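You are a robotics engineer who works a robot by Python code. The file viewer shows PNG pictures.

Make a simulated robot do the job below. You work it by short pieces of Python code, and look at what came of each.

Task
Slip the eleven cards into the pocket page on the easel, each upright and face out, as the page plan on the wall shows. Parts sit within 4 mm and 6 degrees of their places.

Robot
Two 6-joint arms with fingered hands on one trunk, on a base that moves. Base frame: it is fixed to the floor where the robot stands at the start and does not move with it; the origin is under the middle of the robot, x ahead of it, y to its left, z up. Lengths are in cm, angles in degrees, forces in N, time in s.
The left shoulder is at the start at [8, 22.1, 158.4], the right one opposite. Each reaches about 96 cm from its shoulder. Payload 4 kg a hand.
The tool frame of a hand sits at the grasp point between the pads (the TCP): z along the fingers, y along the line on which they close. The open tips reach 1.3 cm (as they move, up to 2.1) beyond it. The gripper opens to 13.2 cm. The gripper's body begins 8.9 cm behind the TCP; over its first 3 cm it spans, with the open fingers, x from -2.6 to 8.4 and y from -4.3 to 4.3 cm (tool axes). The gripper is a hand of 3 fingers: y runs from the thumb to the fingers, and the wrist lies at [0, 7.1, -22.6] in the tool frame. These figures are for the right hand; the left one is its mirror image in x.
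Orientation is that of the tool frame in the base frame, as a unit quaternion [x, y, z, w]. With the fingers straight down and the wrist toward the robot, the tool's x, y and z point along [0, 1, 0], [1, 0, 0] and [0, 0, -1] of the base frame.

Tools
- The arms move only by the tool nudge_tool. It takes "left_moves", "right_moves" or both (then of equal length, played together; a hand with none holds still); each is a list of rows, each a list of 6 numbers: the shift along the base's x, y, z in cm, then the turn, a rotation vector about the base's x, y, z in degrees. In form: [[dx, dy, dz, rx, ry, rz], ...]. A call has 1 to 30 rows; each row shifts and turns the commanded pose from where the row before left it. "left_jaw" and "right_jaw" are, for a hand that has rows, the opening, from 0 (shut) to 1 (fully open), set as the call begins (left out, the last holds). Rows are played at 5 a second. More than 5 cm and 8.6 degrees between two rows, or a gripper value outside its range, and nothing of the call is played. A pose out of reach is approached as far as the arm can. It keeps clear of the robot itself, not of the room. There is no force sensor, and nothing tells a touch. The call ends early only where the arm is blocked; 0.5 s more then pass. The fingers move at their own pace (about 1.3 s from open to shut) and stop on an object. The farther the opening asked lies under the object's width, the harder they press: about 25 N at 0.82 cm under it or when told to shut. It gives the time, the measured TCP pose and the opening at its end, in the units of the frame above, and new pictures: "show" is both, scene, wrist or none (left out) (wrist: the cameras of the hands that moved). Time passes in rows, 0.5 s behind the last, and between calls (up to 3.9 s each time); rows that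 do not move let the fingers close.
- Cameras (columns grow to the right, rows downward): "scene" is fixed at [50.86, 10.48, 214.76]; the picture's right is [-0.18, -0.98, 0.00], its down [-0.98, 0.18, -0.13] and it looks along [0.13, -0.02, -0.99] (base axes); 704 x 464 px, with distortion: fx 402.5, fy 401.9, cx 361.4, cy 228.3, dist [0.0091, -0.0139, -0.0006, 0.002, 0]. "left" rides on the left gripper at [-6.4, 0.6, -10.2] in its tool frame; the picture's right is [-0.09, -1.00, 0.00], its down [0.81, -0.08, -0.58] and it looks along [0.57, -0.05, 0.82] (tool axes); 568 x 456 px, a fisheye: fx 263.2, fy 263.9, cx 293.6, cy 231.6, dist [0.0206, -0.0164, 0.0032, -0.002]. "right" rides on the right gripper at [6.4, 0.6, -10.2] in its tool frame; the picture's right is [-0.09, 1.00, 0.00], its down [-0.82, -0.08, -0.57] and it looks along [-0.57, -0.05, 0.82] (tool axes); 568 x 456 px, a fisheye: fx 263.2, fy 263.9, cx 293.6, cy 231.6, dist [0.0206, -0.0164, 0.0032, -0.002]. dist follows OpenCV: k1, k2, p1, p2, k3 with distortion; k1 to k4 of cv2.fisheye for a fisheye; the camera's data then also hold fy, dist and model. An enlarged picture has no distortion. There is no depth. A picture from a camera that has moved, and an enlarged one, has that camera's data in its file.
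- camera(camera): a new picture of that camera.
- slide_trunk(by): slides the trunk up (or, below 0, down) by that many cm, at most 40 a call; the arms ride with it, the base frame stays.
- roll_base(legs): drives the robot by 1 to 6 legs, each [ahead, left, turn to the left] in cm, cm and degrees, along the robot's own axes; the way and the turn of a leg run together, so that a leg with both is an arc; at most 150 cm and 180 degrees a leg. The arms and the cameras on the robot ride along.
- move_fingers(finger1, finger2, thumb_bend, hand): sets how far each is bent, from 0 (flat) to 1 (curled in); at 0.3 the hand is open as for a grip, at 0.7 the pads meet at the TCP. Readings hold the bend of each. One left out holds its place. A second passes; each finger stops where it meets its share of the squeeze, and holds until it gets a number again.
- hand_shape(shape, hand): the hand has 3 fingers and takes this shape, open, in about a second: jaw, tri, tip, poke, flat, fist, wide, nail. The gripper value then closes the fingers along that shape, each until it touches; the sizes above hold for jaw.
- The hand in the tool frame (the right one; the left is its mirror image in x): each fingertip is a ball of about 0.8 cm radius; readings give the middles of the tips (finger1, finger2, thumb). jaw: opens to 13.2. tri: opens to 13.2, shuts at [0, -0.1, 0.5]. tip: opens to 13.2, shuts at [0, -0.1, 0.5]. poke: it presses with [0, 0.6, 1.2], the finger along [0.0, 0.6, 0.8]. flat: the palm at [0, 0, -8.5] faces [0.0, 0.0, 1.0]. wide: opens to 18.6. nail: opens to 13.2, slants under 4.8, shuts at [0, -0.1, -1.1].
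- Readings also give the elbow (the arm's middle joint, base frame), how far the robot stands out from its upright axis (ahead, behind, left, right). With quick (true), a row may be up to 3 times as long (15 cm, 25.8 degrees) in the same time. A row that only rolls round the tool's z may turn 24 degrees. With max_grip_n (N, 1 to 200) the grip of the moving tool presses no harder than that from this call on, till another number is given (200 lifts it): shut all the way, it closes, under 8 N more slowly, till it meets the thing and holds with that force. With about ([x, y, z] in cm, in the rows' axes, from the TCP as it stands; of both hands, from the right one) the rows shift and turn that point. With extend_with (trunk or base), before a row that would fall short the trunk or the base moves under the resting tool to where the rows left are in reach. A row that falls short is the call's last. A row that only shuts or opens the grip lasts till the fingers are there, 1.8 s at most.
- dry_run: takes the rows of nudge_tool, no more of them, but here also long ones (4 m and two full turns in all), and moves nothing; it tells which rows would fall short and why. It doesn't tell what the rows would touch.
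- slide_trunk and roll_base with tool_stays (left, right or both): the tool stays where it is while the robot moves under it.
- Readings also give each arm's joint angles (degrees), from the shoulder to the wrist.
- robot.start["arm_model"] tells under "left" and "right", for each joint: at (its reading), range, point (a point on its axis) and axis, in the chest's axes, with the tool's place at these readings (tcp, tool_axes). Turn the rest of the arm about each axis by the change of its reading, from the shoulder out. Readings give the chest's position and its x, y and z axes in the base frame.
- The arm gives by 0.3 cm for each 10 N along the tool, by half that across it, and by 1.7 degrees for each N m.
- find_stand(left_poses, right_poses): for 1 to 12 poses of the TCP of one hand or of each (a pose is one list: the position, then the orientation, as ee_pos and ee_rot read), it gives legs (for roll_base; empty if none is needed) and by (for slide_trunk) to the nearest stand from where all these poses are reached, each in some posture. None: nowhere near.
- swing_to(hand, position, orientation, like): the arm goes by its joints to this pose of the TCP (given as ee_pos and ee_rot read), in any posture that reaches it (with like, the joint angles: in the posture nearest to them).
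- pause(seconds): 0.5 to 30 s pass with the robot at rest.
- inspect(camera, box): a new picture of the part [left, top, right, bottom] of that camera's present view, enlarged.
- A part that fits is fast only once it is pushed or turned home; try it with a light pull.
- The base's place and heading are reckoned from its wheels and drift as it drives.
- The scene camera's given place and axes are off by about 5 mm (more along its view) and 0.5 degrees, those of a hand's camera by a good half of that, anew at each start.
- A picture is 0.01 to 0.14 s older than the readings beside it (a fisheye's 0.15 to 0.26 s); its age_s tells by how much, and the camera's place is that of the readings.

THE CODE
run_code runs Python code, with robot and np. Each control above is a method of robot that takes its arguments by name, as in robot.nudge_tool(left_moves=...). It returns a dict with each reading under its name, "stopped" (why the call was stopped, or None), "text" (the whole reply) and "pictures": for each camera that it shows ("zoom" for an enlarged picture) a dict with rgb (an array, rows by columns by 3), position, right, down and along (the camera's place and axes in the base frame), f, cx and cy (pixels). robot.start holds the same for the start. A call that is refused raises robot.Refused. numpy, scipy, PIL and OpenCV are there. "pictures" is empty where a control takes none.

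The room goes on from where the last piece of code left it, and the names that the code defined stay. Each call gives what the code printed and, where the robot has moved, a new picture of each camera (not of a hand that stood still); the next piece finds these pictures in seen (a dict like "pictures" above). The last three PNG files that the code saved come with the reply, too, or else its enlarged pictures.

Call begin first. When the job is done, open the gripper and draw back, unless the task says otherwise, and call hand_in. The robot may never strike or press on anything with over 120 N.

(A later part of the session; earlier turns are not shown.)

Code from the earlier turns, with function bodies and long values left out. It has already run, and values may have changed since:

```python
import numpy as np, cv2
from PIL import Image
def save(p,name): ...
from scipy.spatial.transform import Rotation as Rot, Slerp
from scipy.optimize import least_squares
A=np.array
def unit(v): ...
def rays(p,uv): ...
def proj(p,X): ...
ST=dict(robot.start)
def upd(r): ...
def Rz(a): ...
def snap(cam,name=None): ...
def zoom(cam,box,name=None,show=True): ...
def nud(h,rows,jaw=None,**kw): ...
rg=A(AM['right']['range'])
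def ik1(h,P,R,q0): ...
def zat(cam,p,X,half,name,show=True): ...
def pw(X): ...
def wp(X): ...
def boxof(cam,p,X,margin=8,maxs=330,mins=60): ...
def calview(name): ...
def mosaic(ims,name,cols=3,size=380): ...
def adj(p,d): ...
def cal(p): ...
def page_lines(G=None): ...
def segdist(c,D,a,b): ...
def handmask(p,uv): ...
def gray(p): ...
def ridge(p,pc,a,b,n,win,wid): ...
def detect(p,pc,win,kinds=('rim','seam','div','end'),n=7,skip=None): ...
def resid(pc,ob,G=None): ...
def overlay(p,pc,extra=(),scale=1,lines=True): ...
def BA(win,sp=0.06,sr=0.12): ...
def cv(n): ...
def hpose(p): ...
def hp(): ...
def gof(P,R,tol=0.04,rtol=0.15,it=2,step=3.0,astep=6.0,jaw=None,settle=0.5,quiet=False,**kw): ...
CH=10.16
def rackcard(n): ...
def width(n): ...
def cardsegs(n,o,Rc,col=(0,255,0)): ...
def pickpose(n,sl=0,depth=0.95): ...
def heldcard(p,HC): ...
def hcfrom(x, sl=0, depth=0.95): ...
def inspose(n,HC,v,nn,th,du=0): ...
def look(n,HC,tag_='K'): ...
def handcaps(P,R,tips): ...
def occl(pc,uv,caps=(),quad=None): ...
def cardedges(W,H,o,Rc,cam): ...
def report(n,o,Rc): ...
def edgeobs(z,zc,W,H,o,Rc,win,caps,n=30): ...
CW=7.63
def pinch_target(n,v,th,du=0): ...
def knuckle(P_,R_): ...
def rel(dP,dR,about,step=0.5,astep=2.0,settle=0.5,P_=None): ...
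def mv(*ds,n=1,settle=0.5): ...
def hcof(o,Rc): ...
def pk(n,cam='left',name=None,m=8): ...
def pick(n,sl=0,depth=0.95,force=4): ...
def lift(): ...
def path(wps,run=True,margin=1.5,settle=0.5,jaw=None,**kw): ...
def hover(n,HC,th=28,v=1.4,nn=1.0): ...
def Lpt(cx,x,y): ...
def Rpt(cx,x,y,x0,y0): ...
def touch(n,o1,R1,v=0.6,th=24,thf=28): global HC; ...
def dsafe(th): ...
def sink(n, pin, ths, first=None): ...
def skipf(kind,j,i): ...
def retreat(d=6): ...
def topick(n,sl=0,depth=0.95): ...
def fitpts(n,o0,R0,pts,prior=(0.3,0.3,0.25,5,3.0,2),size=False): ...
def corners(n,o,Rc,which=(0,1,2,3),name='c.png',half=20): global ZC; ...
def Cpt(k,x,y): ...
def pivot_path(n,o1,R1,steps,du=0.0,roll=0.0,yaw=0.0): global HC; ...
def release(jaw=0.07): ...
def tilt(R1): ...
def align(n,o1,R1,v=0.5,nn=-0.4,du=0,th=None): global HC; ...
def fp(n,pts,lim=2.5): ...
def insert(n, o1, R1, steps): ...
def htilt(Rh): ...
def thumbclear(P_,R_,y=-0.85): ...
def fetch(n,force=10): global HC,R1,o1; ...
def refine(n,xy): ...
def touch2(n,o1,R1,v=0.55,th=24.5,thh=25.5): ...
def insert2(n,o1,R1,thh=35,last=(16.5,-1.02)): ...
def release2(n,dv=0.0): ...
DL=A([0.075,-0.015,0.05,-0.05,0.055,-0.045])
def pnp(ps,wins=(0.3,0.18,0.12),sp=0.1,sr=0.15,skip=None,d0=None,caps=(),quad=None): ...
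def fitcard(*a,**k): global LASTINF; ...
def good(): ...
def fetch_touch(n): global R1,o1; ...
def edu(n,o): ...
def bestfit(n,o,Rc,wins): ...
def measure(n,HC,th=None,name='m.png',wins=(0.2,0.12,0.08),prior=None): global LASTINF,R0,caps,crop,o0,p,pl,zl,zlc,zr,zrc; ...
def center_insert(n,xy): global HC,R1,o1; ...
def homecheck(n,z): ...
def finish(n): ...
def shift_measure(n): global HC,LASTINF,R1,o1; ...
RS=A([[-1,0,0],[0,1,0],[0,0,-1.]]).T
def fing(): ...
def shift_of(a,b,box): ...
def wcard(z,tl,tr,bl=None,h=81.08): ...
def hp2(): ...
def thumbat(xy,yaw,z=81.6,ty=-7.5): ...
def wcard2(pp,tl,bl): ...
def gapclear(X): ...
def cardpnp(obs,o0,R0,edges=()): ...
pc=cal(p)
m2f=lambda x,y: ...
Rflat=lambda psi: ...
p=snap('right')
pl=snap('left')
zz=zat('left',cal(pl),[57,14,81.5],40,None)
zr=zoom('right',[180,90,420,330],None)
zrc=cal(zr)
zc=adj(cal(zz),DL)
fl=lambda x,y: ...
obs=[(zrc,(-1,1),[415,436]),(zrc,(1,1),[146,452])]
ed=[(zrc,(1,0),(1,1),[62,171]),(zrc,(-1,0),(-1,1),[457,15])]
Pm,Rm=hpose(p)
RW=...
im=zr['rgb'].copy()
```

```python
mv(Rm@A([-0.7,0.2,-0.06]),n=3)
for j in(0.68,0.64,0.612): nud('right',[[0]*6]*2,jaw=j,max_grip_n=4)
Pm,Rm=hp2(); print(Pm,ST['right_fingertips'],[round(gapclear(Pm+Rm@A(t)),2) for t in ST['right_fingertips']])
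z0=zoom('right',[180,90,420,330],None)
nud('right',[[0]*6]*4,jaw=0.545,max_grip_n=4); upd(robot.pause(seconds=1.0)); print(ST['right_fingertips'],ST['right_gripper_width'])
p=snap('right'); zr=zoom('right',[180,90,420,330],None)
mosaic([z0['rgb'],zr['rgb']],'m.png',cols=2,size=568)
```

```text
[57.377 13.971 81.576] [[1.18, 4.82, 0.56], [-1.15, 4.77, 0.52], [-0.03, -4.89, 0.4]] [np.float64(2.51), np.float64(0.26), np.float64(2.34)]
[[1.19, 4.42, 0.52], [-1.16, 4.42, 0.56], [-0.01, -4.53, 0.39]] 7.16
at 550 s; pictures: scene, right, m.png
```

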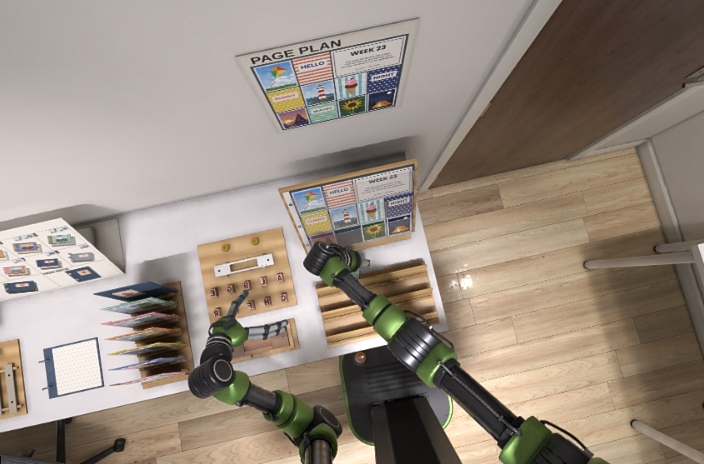

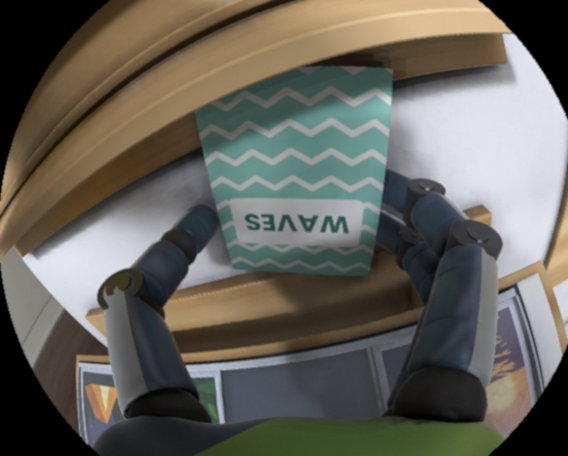

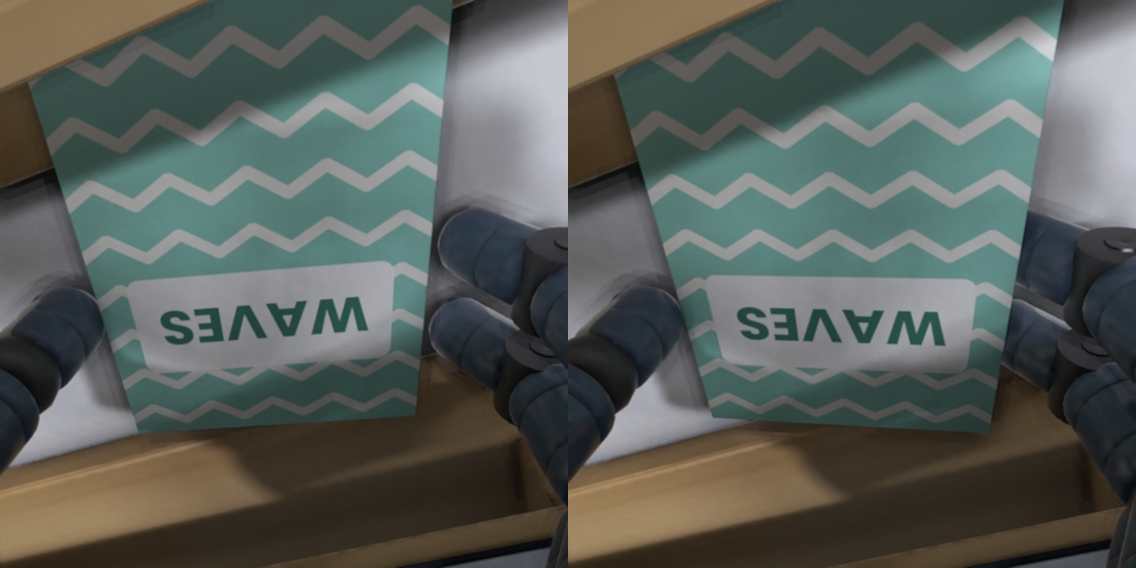

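```python
for j in(0.58,0.62,0.67): nud('right',[[0]*6]*2,jaw=j)
mv([0,0,0.22],n=2)
nud('right',[[0]*6]*2,jaw=0.62,max_grip_n=4); z0=zoom('right',[180,90,420,330],None); print(hp2()[0],ST['right_fingertips'])
nud('right',[[0]*6]*4,jaw=0.55,max_grip_n=4); upd(robot.pause(seconds=1.0)); print(ST['right_fingertips'],ST['right_gripper_width'])
p=snap('right'); zr=zoom('right',[180,90,420,330],None)
mosaic([z0['rgb'],zr['rgb']],'m.png',cols=2,size=568)
```

```text
[57.299 14.016 81.874] [[1.18, 4.92, 0.49], [-1.22, 4.89, 0.51], [-0.01, -4.98, 0.38]]
[[1.12, 4.46, 0.47], [-1.26, 4.45, 0.48], [0.01, -4.64, 0.43]] 7.32
at 558 s; pictures: scene, m.png
```

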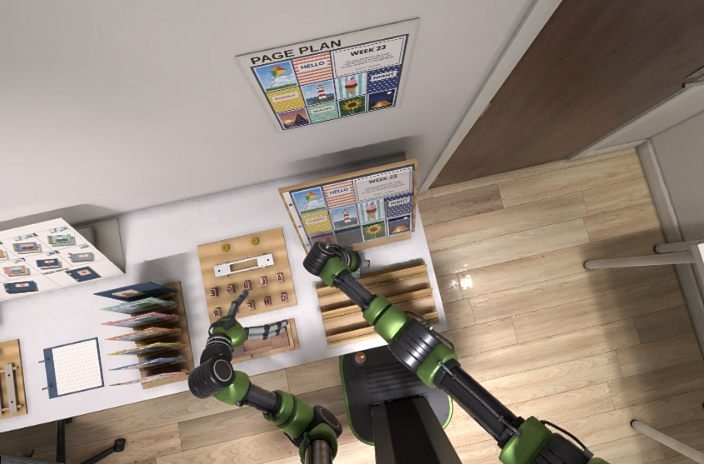

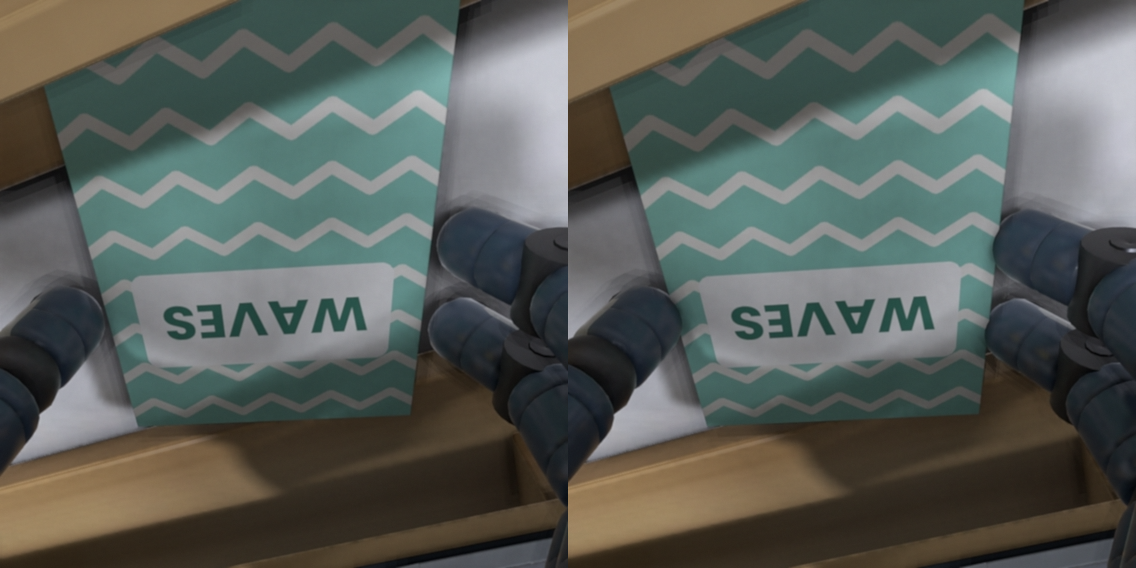

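```python
def track(a,b):
    g=lambda z:cv2.cvtColor(z['rgb'],cv2.COLOR_RGB2GRAY)
    m=np.zeros((568,568),np.uint8); cv2.fillPoly(m,[A([[90,130],[420,60],[395,400],[155,410]])],255)
    p0=cv2.goodFeaturesToTrack(g(a),60,0.05,12,mask=m); p1,st,_=cv2.calcOpticalFlowPyrLK(g(a),g(b),p0,None,winSize=(25,25),maxLevel=2)
    p0=p0[st==1]; p1=p1[st==1]; H,_=cv2.findHomography(p0,p1,cv2.RANSAC,1.0)
    q=A([[[110,310.]],[[428,260.]],[[420,330.]],[[138,425.]],[[412,413.]]]); return np.round((cv2.perspectiveTransform(q,H)-q)[:,0],1).tolist()
za=zr; mv([0,0,0.5],n=4)
for k in range(3):
    zb=zoom('right',[180,90,420,330],None); print(ST['clock'],track(za,zb),ST['right_gripper_width']); upd(robot.pause(seconds=3))
pl=snap('left'); zz=zat('left',cal(pl),[57,14,81.5],40,None)
mosaic([zb['rgb'],zz['rgb'][::-1,::-1]],'m.png',cols=2,size=568)
```

```text
559.8 [[-1.8, -6.7], [-15.3, -8.4], [-12.6, -10.1], [-3.1, -8.4], [-9.6, -10.5]] 7.23
562.8 [[-2.2, -6.9], [-15.4, -9.3], [-12.8, -10.5], [-1.8, -8.6], [-9.8, -11.1]] 7.23
565.8 [[-3.5, -6.6], [-16.2, -7.0], [-13.8, -10.9], [-4.7, -10.2], [-11.1, -14.1]] 7.23
at 569 s; pictures: scene, right, m.png
```

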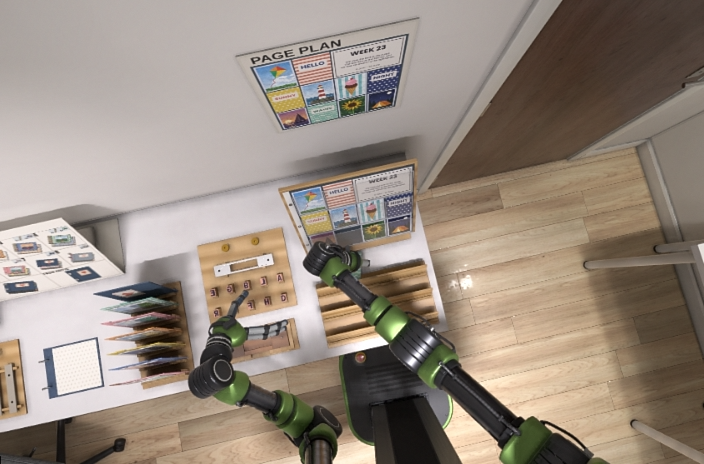

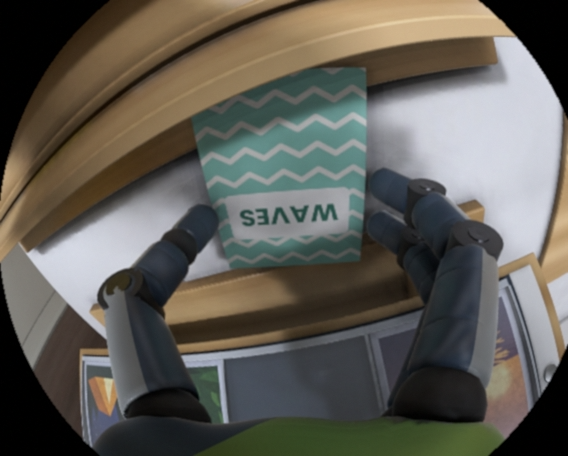

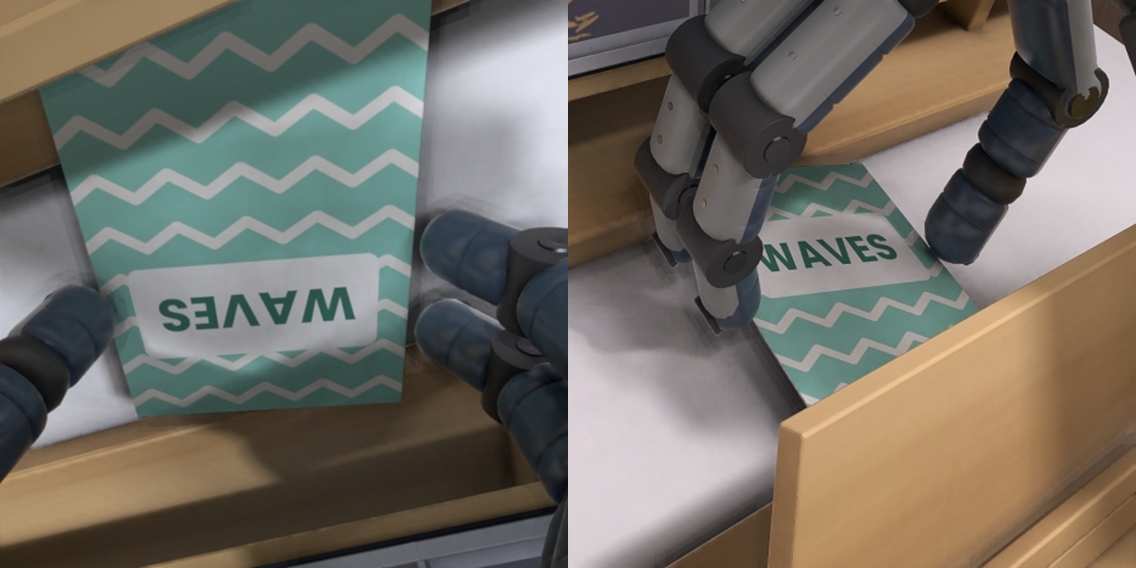

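```python
nud('right',[[0]*6]*2,jaw=0.66)
Pm,Rm=hp2(); path([(Pm+A([0,0,1.0]),Rm,0.5),([57,11.5,84.6],Rz(14)@RS,1.0)]); print(ST['right_joint angles'])
ims=[]
for sh in('jaw','nail','tip','tri'):
    upd(robot.hand_shape(shape=sh,hand='right')); nud('right',[[0]*6]*3,jaw=0.58); upd(robot.pause(seconds=1)); print(sh,ST['right_fingertips'],ST['right_gripper_width'])
    ims.append(snap('right')['rgb'][130:440,70:520])
upd(robot.hand_shape(shape='jaw',hand='right'))
mosaic(ims,'m.png',cols=2,size=450)
```

```text
[-38.8, 33.0, 0.0, 58.7, -37.3, -107.0, -71.4]
jaw [[1.21, 4.62, 0.46], [-1.17, 4.61, 0.48], [-0.04, -4.64, 0.5]] 7.78
nail [[1.17, 4.62, 0.49], [-1.24, 4.63, 0.51], [0.04, -4.74, 0.41]] 7.6
tip [[1.31, 4.58, 0.55], [-1.17, 4.64, 0.45], [-0.02, -4.67, 0.32]] 7.62
tri [[1.17, 4.57, 0.51], [-1.21, 4.62, 0.49], [-0.09, -4.7, 0.42]] 7.63
at 590 s; pictures: scene, right, m.png
```

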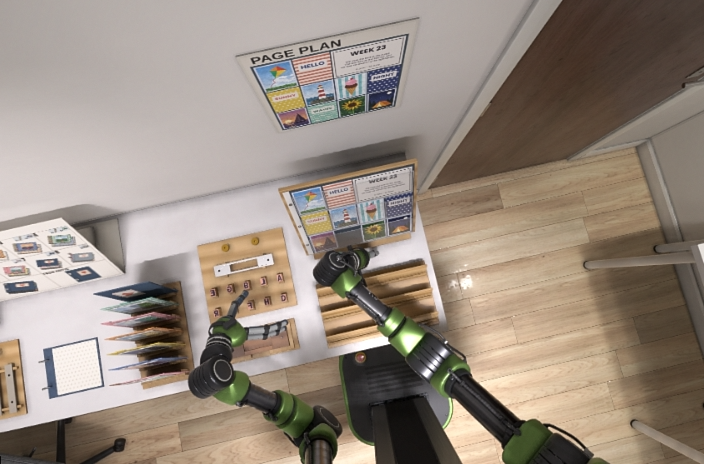

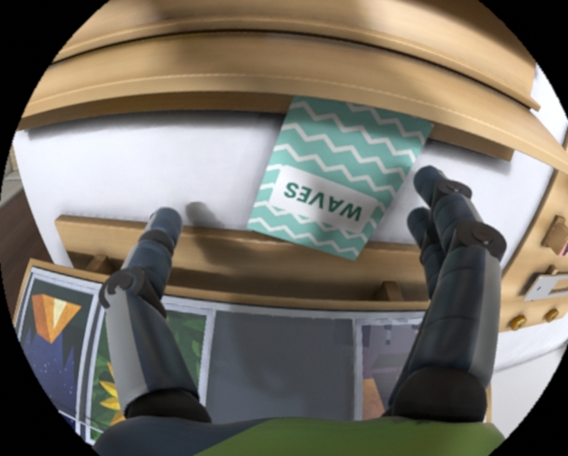

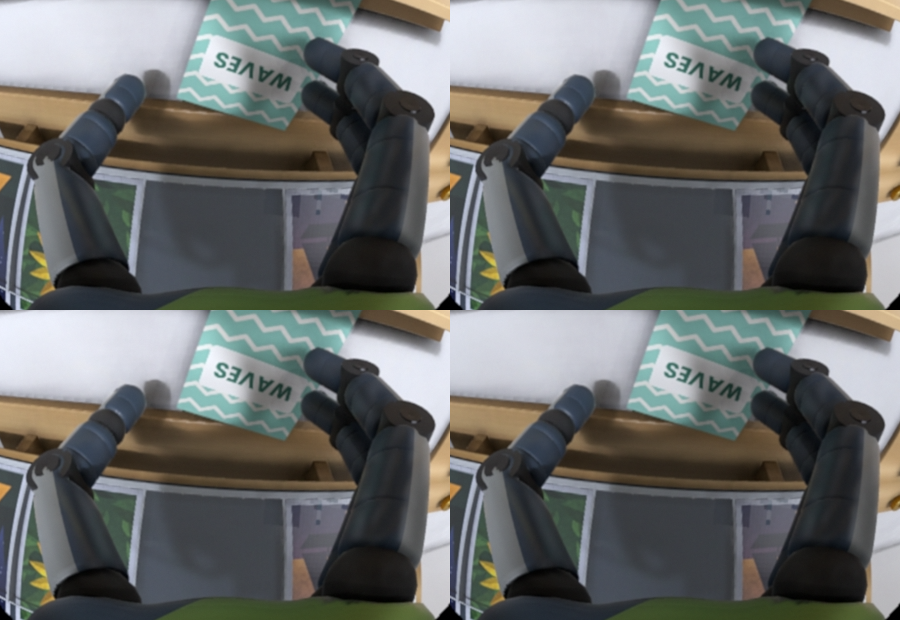

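```python
import dis
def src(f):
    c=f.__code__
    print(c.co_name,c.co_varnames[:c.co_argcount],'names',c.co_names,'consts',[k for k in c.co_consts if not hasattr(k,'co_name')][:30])
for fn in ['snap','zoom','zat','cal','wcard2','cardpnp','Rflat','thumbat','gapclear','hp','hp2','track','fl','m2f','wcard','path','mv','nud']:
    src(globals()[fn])
ps=snap('scene','s.png'); pl=snap('left','l.png'); pr=snap('right','r.png')
```

```text
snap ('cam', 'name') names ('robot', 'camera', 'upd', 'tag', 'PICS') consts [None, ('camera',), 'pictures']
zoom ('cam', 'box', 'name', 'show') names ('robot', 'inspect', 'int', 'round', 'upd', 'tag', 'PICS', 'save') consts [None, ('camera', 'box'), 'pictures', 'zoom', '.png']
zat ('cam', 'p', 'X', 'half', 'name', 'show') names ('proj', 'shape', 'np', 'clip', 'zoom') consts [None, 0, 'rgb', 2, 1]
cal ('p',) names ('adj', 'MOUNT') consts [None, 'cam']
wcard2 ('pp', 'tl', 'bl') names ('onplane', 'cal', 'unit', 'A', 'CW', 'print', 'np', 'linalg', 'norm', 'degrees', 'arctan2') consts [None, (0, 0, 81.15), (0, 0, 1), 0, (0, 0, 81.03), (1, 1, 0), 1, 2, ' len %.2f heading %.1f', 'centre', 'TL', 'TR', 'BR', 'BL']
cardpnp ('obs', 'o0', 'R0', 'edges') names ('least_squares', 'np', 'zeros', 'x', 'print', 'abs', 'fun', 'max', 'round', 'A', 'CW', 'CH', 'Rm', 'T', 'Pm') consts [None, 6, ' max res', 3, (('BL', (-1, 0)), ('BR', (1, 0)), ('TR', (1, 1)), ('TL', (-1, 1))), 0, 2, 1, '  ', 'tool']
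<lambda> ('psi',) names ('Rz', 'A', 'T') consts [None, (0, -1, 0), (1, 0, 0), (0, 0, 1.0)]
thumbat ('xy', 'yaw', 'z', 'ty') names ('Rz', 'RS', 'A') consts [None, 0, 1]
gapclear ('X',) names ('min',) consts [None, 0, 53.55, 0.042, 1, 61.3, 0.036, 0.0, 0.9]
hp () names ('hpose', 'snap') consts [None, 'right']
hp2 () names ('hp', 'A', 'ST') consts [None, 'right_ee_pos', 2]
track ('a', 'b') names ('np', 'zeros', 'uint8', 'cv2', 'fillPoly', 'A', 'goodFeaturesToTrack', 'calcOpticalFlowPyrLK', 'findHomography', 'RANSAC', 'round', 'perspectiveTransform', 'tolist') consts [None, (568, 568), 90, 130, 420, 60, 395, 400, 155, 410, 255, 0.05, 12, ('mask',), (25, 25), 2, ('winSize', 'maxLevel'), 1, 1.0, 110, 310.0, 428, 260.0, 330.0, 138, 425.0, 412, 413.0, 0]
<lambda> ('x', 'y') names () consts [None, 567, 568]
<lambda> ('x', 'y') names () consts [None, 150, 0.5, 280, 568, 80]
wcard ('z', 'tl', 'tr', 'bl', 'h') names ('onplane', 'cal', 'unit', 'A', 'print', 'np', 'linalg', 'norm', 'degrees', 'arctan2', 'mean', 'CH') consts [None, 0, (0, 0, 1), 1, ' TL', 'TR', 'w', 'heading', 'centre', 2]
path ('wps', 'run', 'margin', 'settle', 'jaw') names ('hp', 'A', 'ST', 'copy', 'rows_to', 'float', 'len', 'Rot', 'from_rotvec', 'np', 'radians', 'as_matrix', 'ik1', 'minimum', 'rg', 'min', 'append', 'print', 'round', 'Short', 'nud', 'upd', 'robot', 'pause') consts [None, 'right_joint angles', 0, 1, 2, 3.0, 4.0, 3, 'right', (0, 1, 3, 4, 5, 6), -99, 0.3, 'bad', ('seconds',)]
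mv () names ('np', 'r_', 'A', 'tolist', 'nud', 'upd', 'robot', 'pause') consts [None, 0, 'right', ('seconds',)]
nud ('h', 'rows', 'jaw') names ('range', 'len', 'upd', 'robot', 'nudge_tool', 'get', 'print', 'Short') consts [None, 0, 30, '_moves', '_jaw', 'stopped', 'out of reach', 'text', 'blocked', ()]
at 590 s; pictures: none, as the robot has not moved
```

```python
save(ps['rgb'],'s.png') if False else None
from PIL import Image
Image.fromarray(ps['rgb']).resize((1056,696)).save('s.png'); Image.fromarray(pl['rgb']).resize((852,684)).save('l.png'); Image.fromarray(pr['rgb']).resize((852,684)).save('r.png')
print(hp2(), ST['right_joint angles'], ST.get('left_ee_pos'))
print(ST.keys())
```

```text
(array([57.136, 11.639, 84.486]), array([[-0.971, -0.241, -0.003],
       [-0.241,  0.971,  0.004],
       [ 0.002,  0.005, -1.   ]])) [-38.8, 33.4, 0.0, 58.0, -37.2, -106.7, -71.2] [47.66, 38.61, 103.1]
dict_keys(['stopped', 'text', 'clock', 'left_ee_pos', 'left_ee_rot', 'left_gripper_width', 'left_shape', 'left_bend', 'left_fingertips', 'left_joint angles', 'left_elbow', 'right_ee_pos', 'right_ee_rot', 'right_gripper_width', 'right_shape', 'right_bend', 'right_fingertips', 'right_joint angles', 'right_elbow', 'trunk travel left (down, up)', 'robot x, y, heading', 'stands out', 'chest position', 'chest axes', 'pictures', 'arm_model', 'right hand out of reach, approached as far as the arm can', "right joints allow a turn about the tool's z of", 'taken', '1.81 times; it has an f, cx and cy of its own', '6.91 times; it has an f, cx and cy of its own', '1.46 times; it has an f, cx and cy of its own', '1.85 times; it has an f, cx and cy of its own', "left joints allow a turn about the tool's z of", '0.50 times; it has an f, cx and cy of its own', '1.60 times; it has an f, cx and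 cy of its own', '4.07 times; it has an f, cx and cy of its own', '2.12 times; it has an f, cx and cy of its own', '5.93 times; it has an f, cx and cy of its own', '0.76 times; it has an f, cx and cy of its own', '0.98 times; it has an f, cx and cy of its own', '1.63 times; it has an f, cx and cy of its own', '0.89 times; it has an f, cx and cy of its own', '0.94 times; it has an f, cx and cy of its own', '1.39 times; it has an f, cx and cy of its own', '0.88 times; it has an f, cx and cy of its own', '1.47 times; it has an f, cx and cy of its own', '0.87 times; it has an f, cx and cy of its own', '1.67 times; it has an f, cx and cy of its own', '1.65 times; it has an f, cx and cy of its own', '3.73 times; it has an f, cx and cy of its own', '2.38 times; it has an f, cx and cy of its own', '4.26 times; it has an f, cx and cy of its own', '4.22 times; it has an f, cx and cy of its own', '4.34 times; it has an f, cx and cy of its own', '4.84 times; it has an f, cx and cy of its own', '5.92 times; it has an f, cx and cy of its own', '4.85 times; it has an f, cx and cy of its own', '6.08 times; it has an f, cx and cy of its own', '4.88 times; it has an f, cx and cy of its own', '6.02 times; it has an f, cx and cy of its own', '3.85 times; it has an f, cx and cy of its own', '3.04 times; it has an f, cx and cy of its own', '4.15 times; it has an f, cx and cy of its own', '6.56 times; it has an f, cx and cy of its own', '3.37 times; it has an f, cx and cy of its own', '5.05 times; it has an f, cx and cy of its own', '4.83 times; it has an f, cx and cy of its own', '5.21 times; it has an f, cx and cy of its own', '4.89 times; it has an f, cx and cy of its own', '5.38 times; it has an f, cx and cy of its own', '4.80 times; it has an f, cx and cy of its own', '5.48 times; it has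 an f, cx and cy of its own', '3.72 times; it has an f, cx and cy of its own', '3.71 times; it has an f, cx and cy of its own', '3.02 times; it has an f, cx and cy of its own', '5.23 times; it has an f, cx and cy of its own', '2.45 times; it has an f, cx and cy of its own', '8.05 times; it has an f, cx and cy of its own', '2.99 times; it has an f, cx and cy of its own', '5.34 times; it has an f, cx and cy of its own', '3.07 times; it has an f, cx and cy of its own', '5.49 times; it has an f, cx and cy of its own', '3.06 times; it has an f, cx and cy of its own', '5.68 times; it has an f, cx and cy of its own', '3.95 times; it has an f, cx and cy of its own', '4.39 times; it has an f, cx and cy of its own', '4.86 times; it has an f, cx and cy of its own', '4.63 times; it has an f, cx and cy of its own', '4.82 times; it has an f, cx and cy of its own', '4.57 times; it has an f, cx and cy of its own', '4.75 times; it has an f, cx and cy of its own', '4.58 times; it has an f, cx and cy of its own', '4.81 times; it has an f, cx and cy of its own', '4.74 times; it has an f, cx and cy of its own', '4.76 times; it has an f, cx and cy of its own', '3.24 times; it has an f, cx and cy of its own', '5.42 times; it has an f, cx and cy of its own', '5.58 times; it has an f, cx and cy of its own', '5.99 times; it has an f, cx and cy of its own', '6.13 times; it has an f, cx and cy of its own', '4.92 times; it has an f, cx and cy of its own', '5.14 times; it has an f, cx and cy of its own', '5.01 times; it has an f, cx and cy of its own', '3.40 times; it has an f, cx and cy of its own', '5.80 times; it has an f, cx and cy of its own', '5.91 times; it has an f, cx and cy of its own', '5.98 times; it has an f, cx and cy of its own', '4.28 times; it has an f, cx and cy of its own', '5.60 times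; it has an f, cx and cy of its own', '5.73 times; it has an f, cx and cy of its own', '5.71 times; it has an f, cx and cy of its own', '5.82 times; it has an f, cx and cy of its own', '5.62 times; it has an f, cx and cy of its own', '4.87 times; it has an f, cx and cy of its own', '5.75 times; it has an f, cx and cy of its own', '5.64 times; it has an f, cx and cy of its own', '5.63 times; it has an f, cx and cy of its own', '3.88 times; it has an f, cx and cy of its own', '5.61 times; it has an f, cx and cy of its own', '4.78 times; it has an f, cx and cy of its own', '5.76 times; it has an f, cx and cy of its own', '7.08 times; it has an f, cx and cy of its own', '5.85 times; it has an f, cx and cy of its own', '5.94 times; it has an f, cx and cy of its own', '5.95 times; it has an f, cx and cy of its own', '4.21 times; it has an f, cx and cy of its own', '2.43 times; it has an f, cx and cy of its own', '3.68 times; it has an f, cx and cy of its own', '2.26 times; it has an f, cx and cy of its own', '2.37 times; it has an f, cx and cy of its own', '1.83 times; it has an f, cx and cy of its own', '7.24 times; it has an f, cx and cy of its own', '1.98 times; it has an f, cx and cy of its own'])
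at 590 s; pictures: s.png, l.png, r.png
```

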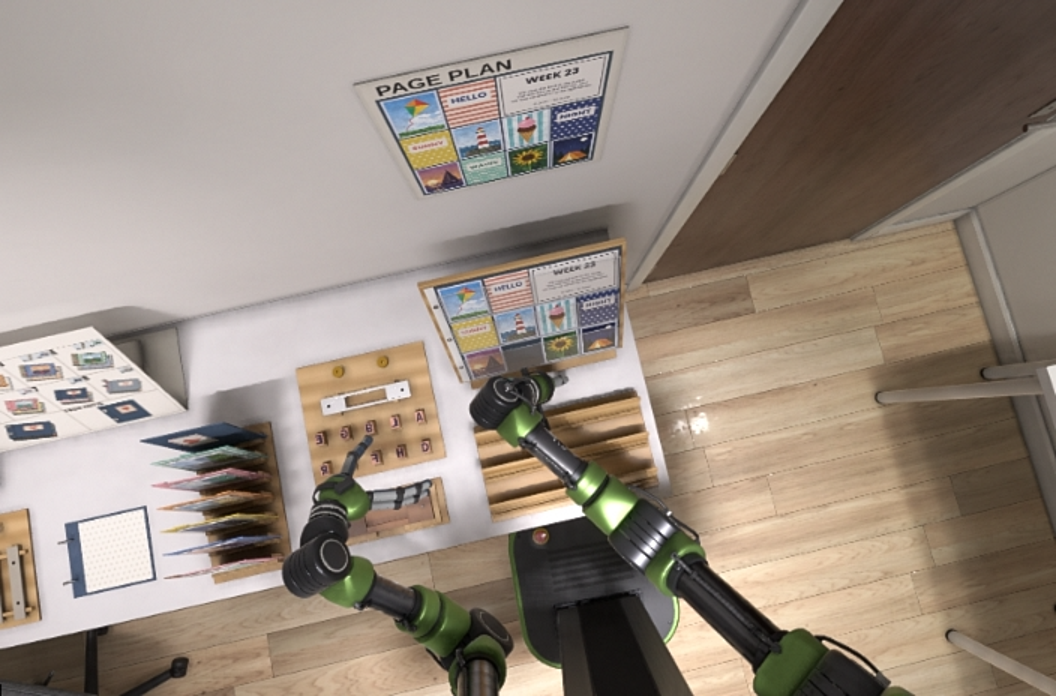

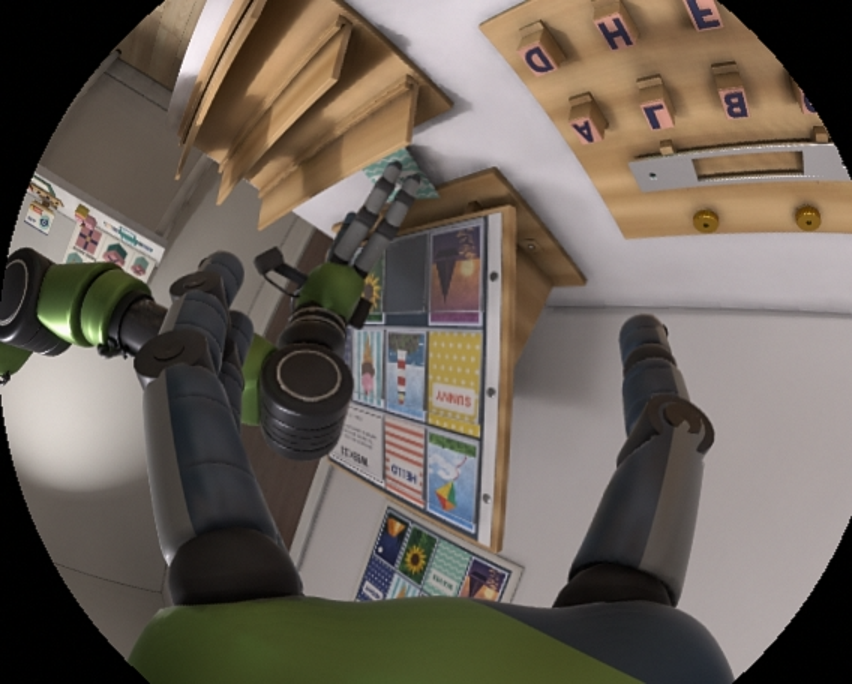

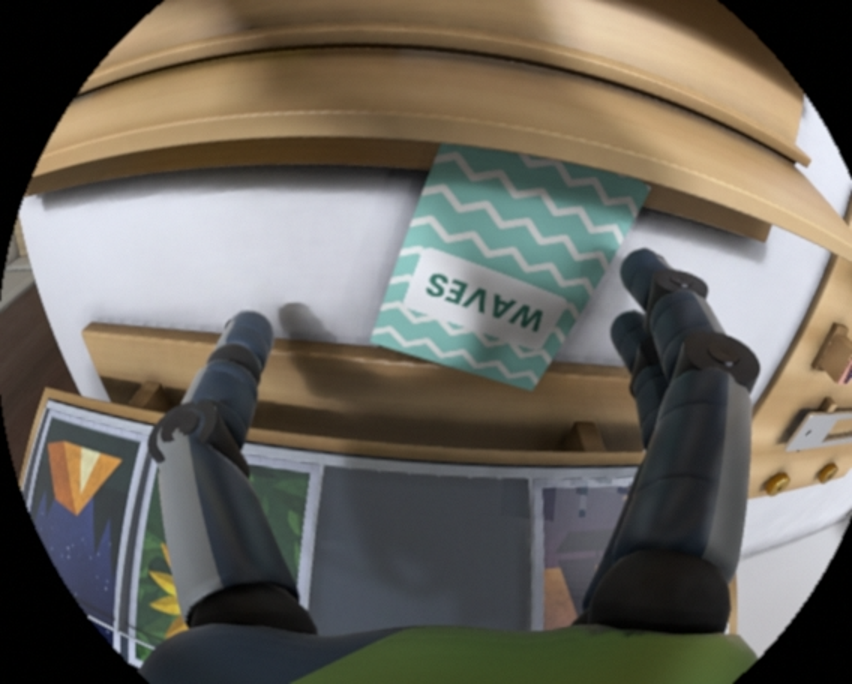

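```python
import cv2
def ortho(p,z=81.1,xr=(47,66),yr=(-4,26),res=30):
    xs=xr[1]-(np.arange(int((xr[1]-xr[0])*res))+0.5)/res
    ys=yr[1]-(np.arange(int((yr[1]-yr[0])*res))+0.5)/res
    Xg,Yg=np.meshgrid(xs,ys,indexing='ij')
    P=np.c_[Xg.ravel(),Yg.ravel(),np.full(Xg.size,z)]
    uv=np.array(proj(cal(p),P)).reshape(Xg.shape+(2,)).astype(np.float32)
    im=cv2.remap(p['rgb'],uv[...,0],uv[...,1],cv2.INTER_CUBIC)
    tp=lambda x,y:(int(round((yr[1]-y)*res-0.5)),int(round((xr[1]-x)*res-0.5)))
    return im,tp
def rectc(c,psi):
    V=A([np.cos(np.radians(psi)),np.sin(np.radians(psi))]);U=A([V[1],-V[0]]);c=A(c)[:2]
    return {k:c+U*a*CW/2+V*b*CH/2 for k,(a,b) in dict(BL=(-1,-1),BR=(1,-1),TR=(1,1),TL=(-1,1)).items()}
def oshow(p,c=None,psi=None,name='o.png',z=81.1,xr=(47,66),yr=(-4,26),res=30):
    im,tp=ortho(p,z,xr,yr,res); im=np.ascontiguousarray(im)
    for x in range(int(np.ceil(xr[0])),int(xr[1])+1):
        if x%2==0: cv2.putText(im,str(x),(2,tp(x,0)[1]+4),0,0.4,(255,0,0),1)
        for y in range(int(np.ceil(yr[0])),int(yr[1])+1):
            if x%2==0 and y%2==0: cv2.circle(im,tp(x,y),1,(255,0,0),-1)
    for y in range(int(np.ceil(yr[0])),int(yr[1])+1):
        if y%2==0: cv2.putText(im,str(y),(tp(0,y)[0]-8,12),0,0.4,(255,0,0),1)
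    if c is not None:
        q=rectc(c,psi); cv2.polylines(im,[A([tp(*q[k]) for k in ['BL','BR','TR','TL']]).astype(np.int32)],True,(255,255,0),1)
    Image.fromarray(im).save(name); return im
print(CW,CH)
oshow(pr,(55.85,14.2),-12.5);
print(ST['right_fingertips'], ST['right_bend'])
```

```text
7.63 10.16
[[1.2, 7.22, 0.58], [-1.14, 7.12, 0.65], [-0.01, -7.22, 0.47]] [0.31, 0.32, 0.3]
at 590 s; pictures: o.png
```

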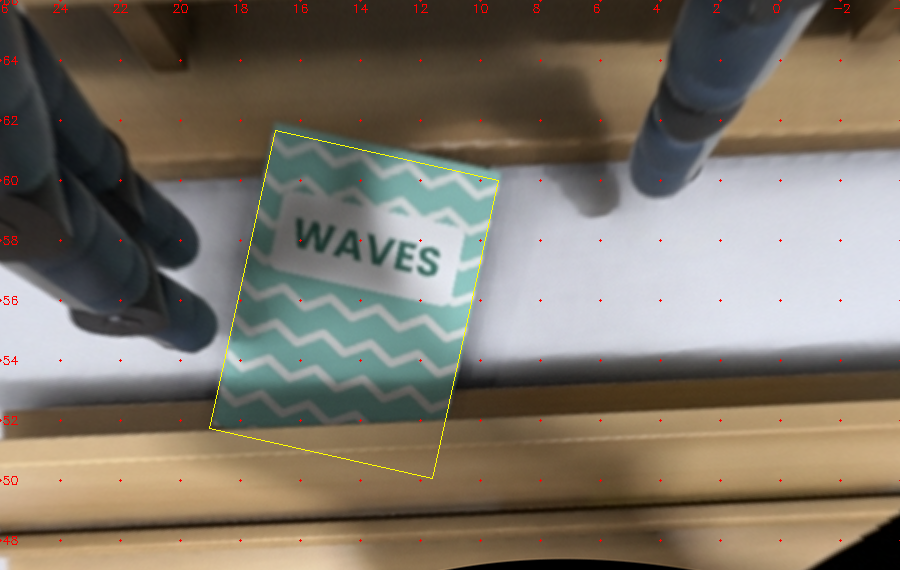

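```python
print(ST['trunk travel left (down, up)'], ST['chest position'], ST['robot x, y, heading'])
print(rg)
r=robot.move_fingers(finger1=0.15,hand='right'); upd(r); print(ST['right_fingertips'],ST['right_bend'])
r=robot.move_fingers(finger1=0.05,hand='right'); upd(r); print(ST['right_fingertips'],ST['right_bend'])
for yaw in (-25,-15,0,10,20):
    for z in (81.6,84.5):
        q=ik1('right',A([58,11,z]),Rz(yaw)@RS,A(ST['right_joint angles']))
        print(yaw,z,np.round(q[0],1) if isinstance(q,tuple) else q)
```

```text
[-64.6, 19.4] [2.24, 4.06, 139.55] [1.91, 4.08, -0.1]
[[-107.  107.]
 [ -66.  124.]
 [   0.    0.]
 [   2.  147.]
 [-164.  164.]
 [-115.  115.]
 [-172.  172.]]
[[1.25, 8.78, -0.12], [-1.24, 7.46, 0.57], [-0.05, -7.52, 0.39]] [0.17, 0.3, 0.3]
[[1.21, 9.49, -0.74], [-1.24, 7.46, 0.57], [-0.05, -7.52, 0.39]] [0.1, 0.3, 0.3]
-25 81.6 [ -34.8   49.3    0.    23.2  -19.8 -107.5  -30.2]
-25 84.5 [ -34.8   44.7    0.    37.3  -21.1 -116.3  -33.7]
-15 81.6 [ -35.8   45.4    0.    30.8  -25.2 -107.5  -40.1]
-15 84.5 [ -35.8   42.4    0.    41.5  -26.5 -114.4  -43.7]
0 81.6 [ -37.    40.5    0.    39.9  -32.  -104.7  -54.6]
0 84.5 [ -37.    38.7    0.    48.1  -33.1 -110.1  -58.2]
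10 81.6 [ -37.6   37.5    0.    45.3  -35.5 -101.6  -63.9]
10 84.5 [ -37.6   36.2    0.    52.6  -36.4 -106.4  -67.4]
20 81.6 [-38.1  34.6   0.   50.4 -38.  -97.6 -72.9]
20 84.5 [ -38.1   33.7    0.    56.9  -38.6 -102.   -76.4]
at 593 s; pictures: scene, right
```

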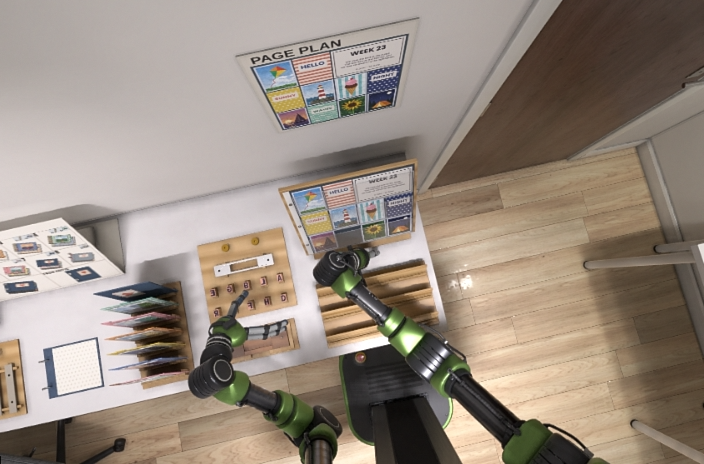

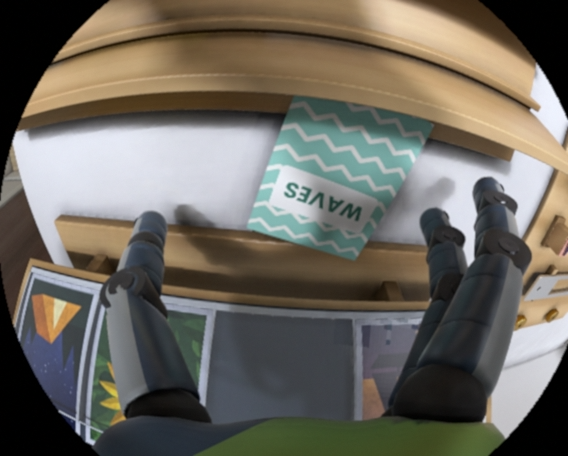

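```python
r=robot.move_fingers(finger1=0.05,thumb_bend=0.05,hand='right'); upd(r); print(ST['right_fingertips'],ST['right_bend'])
F2=A([-1.22,7.45,0.56])
def ballP(X,yaw,tip=None):
    R=Rz(yaw)@RS
    return A(X)-R@(F2 if tip is None else A(tip)),R
def tips():
    P,R=hp2(); return P+A(ST['right_fingertips'])@R.T
for X in ([59.7,19.0,81.2],[59.7,19.0,84.6],[60.8,19,84.6]):
    print(X,np.round(wp(A(X)),2))
P1,R1=ballP([59.65,19.2,83.8],5); P2,_=ballP([59.65,19.2,81.2],5)
print(P1,P2,gapclear([59.65,19.2]))
path([(P1,R1,1.0)],run=False)
path([(P1,R1,1.0)])
print(np.round(tips(),2))
pr=snap('right'); oshow(pr,(55.85,14.2),-12.5);
```

```text
[[1.21, 9.49, -0.74], [-1.24, 7.46, 0.57], [-0.02, -9.11, -0.37]] [0.09, 0.3, 0.01]
[59.7, 19.0, 81.2] [[  4.95 -13.82   0.36]]
[59.7, 19.0, 84.6] [[  4.95 -10.74   1.79]]
[60.8, 19, 84.6] [[  5.   -10.27   0.8 ]]
[59.084 11.672 84.36 ] [59.084 11.672 81.76 ] 0.05879999999999652
[[57.02 21.04 85.07]
 [59.63 19.23 83.74]
 [59.86  1.66 85.37]]
at 596 s; pictures: scene, right, o.png
```

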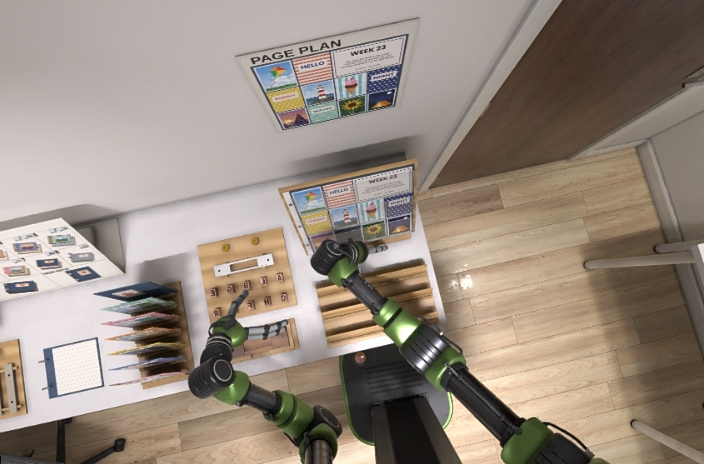

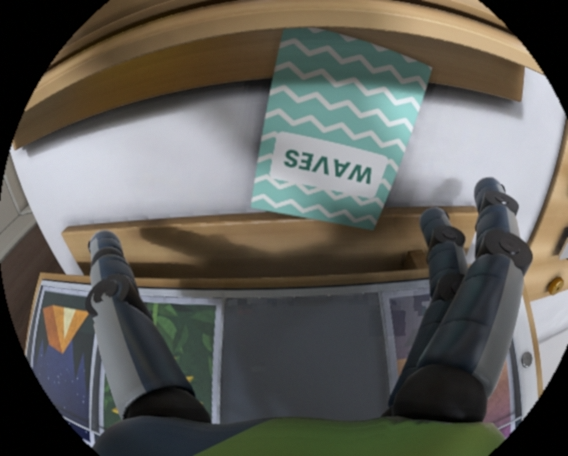

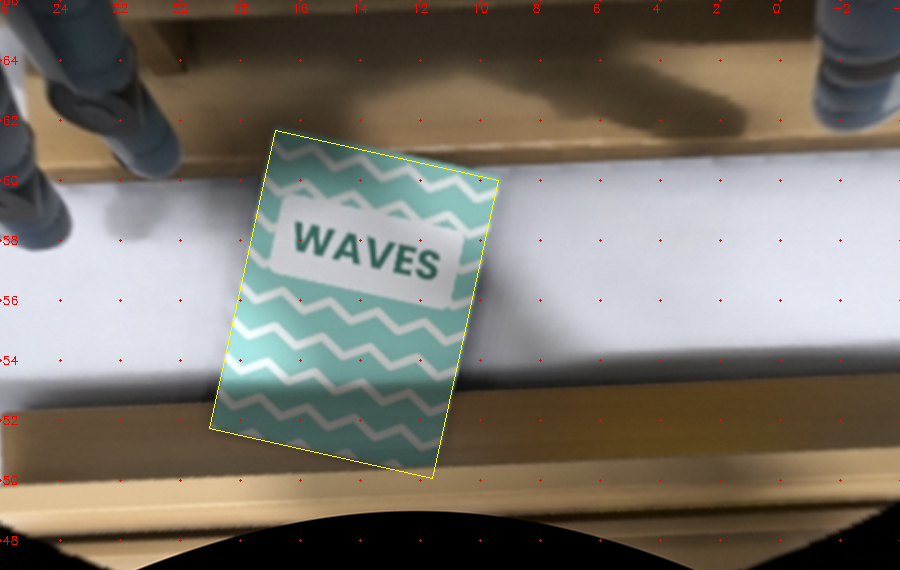

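```python
def cardmask(im):
    hsv=cv2.cvtColor(im,cv2.COLOR_RGB2HSV).astype(float)
    r,g,b=[im[...,k].astype(float) for k in range(3)]
    return ((g>r*1.12)&(g>b*1.0)&(g>45)).astype(np.uint8)
def fitrect(p,z=81.12,xr=(47,66),yr=(-4,26),res=30,show=True,name='o.png',psi0=-20):
    im,tp=ortho(p,z,xr,yr,res)
    m=cardmask(im); m=cv2.morphologyEx(m,cv2.MORPH_OPEN,np.ones((3,3),np.uint8))
    mc=cv2.morphologyEx(m,cv2.MORPH_CLOSE,np.ones((21,21),np.uint8))
    n,lab,st,_=cv2.connectedComponentsWithStats(mc); k=1+np.argmax(st[1:,4])
    pts=np.argwhere((lab==k)&(m>0)); XY=np.c_[xr[1]-(pts[:,0]+0.5)/res, yr[1]-(pts[:,1]+0.5)/res].astype(np.float32)
    (cx,cy),(w,h),a=cv2.minAreaRect(XY)
    if w<h: a+=90; w,h=h,w
    a=(a-psi0+90)%180-90+psi0
    print('card c (%.2f %.2f) psi %.1f size %.2f x %.2f'%(cx,cy,a,h,w), {k:np.round(v,2).tolist() for k,v in rectc((cx,cy),a).items()})
    if show: oshow(p,(cx,cy),a,name=name,z=z,xr=xr,yr=yr,res=res)
    return A([cx,cy]),a
fitrect(pr)
P2,R1=ballP([59.5,19.0,81.2],5)
path([(P2,R1,0.6)]); print(np.round(tips(),2))
P3,_=ballP([59.65,15.7,81.2],5)
path([(P3,R1,0.25)]); print(np.round(tips(),2))
pr=snap('right'); c,psi=fitrect(pr,psi0=-30)
```

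```text
card c (55.95 14.15) psi -12.0 size 7.76 x 10.29 {'BL': [51.78, 18.94], 'BR': [50.19, 11.48], 'TR': [60.13, 9.36], 'TL': [61.72, 16.82]}
[[56.9  20.77 82.46]
 [59.52 18.96 81.16]
 [59.76  1.4  82.84]]
[[57.13 17.47 82.64]
 [59.75 15.66 81.34]
 [59.98 -1.91 83.  ]]
card c (55.79 12.31) psi -21.5 size 7.90 x 10.44 {'BL': [52.46, 17.72], 'BR': [49.67, 10.62], 'TR': [59.13, 6.9], 'TL': [61.92, 14.0]}
at 602 s; pictures: scene, right, o.png
```

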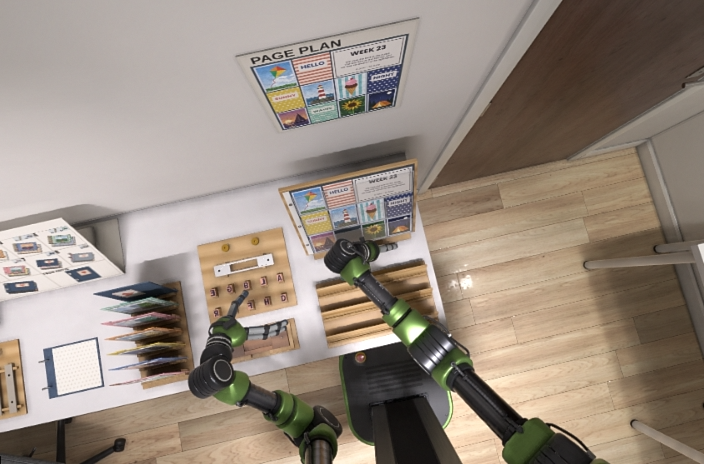

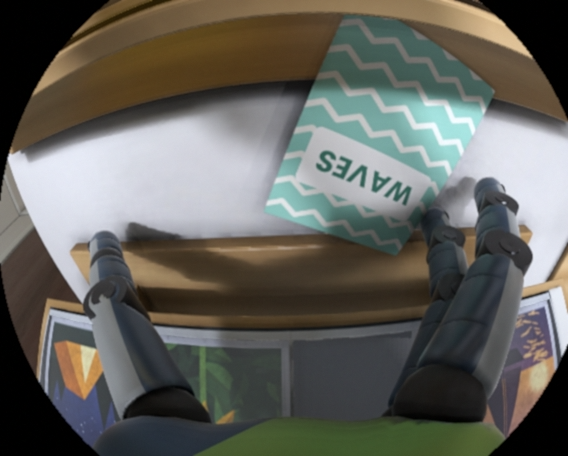

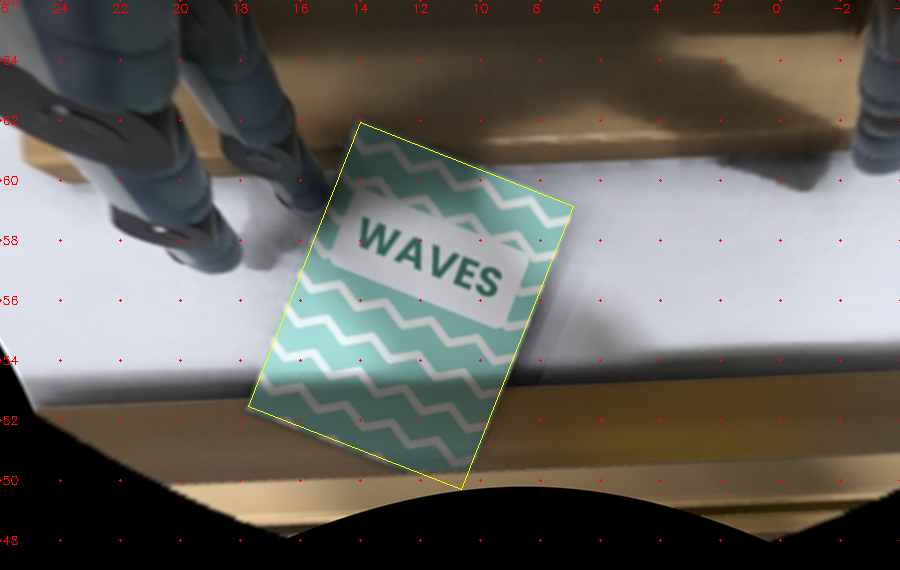

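```python
P3,_=ballP([59.8,12.7,81.15],5)
path([(P3,R1,0.25)]); print(np.round(tips(),2))
pr=snap('right'); c,psi=fitrect(pr,psi0=-30,z=81.2,yr=(-8,22))
```

```text
[[57.24 14.54 82.25]
 [59.85 12.73 80.93]
 [60.1  -4.84 82.57]]
card c (55.86 9.68) psi -37.3 size 7.71 x 10.19 {'BL': [54.14, 15.79], 'BR': [49.51, 9.72], 'TR': [57.59, 3.56], 'TL': [62.22, 9.63]}
at 605 s; pictures: scene, right, o.png
```

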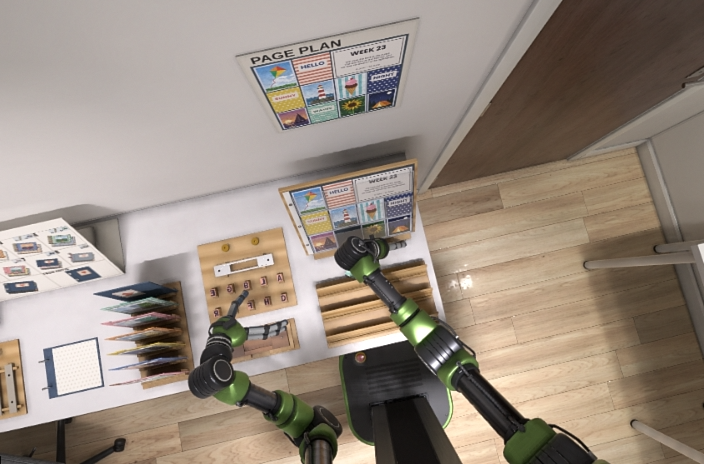

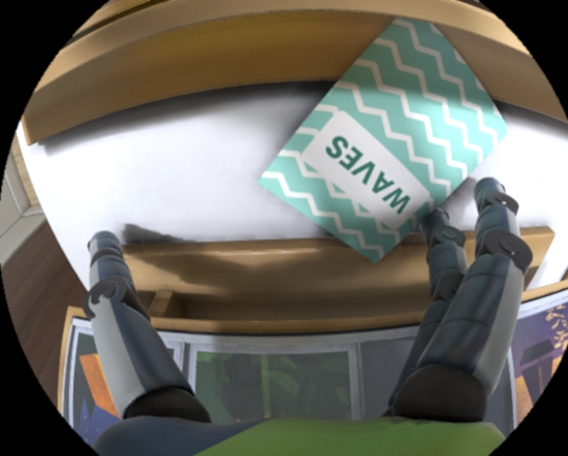

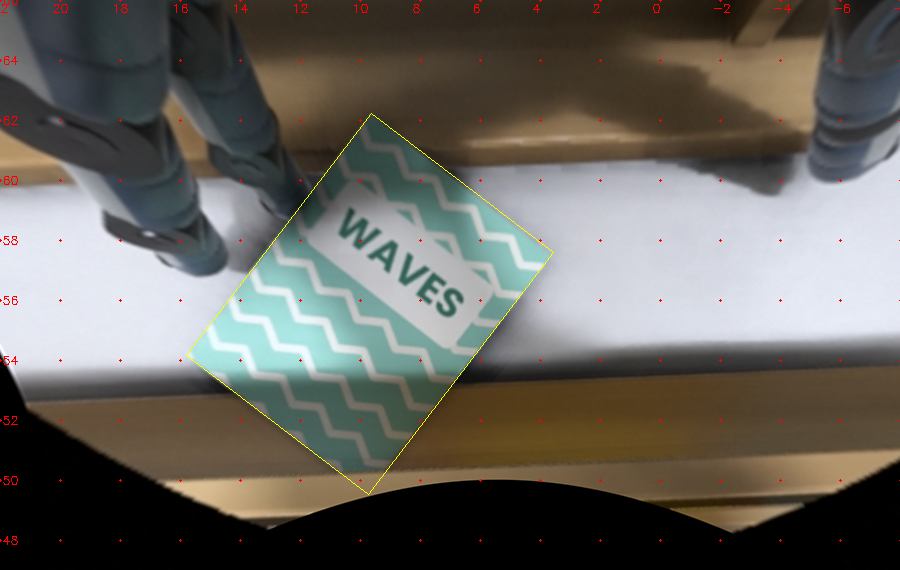

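```python
mv(0.05,-0.3,0.025,n=6) if False else nud('right',[[0.01,-0.3,0.025,0,0,0]]*6)
upd(robot.pause(seconds=0.5)); print(np.round(tips(),2))
pr=snap('right'); c,psi=fitrect(pr,psi0=-45,z=81.2,yr=(-8,22))
```

```text
[[57.18 12.61 82.4 ]
 [59.79 10.8  81.08]
 [60.06 -6.77 82.74]]
card c (55.60 8.37) psi -48.8 size 7.73 x 10.24 {'BL': [55.13, 14.71], 'BR': [49.38, 9.69], 'TR': [56.07, 2.04], 'TL': [61.82, 7.06]}
at 607 s; pictures: scene, right, o.png
```

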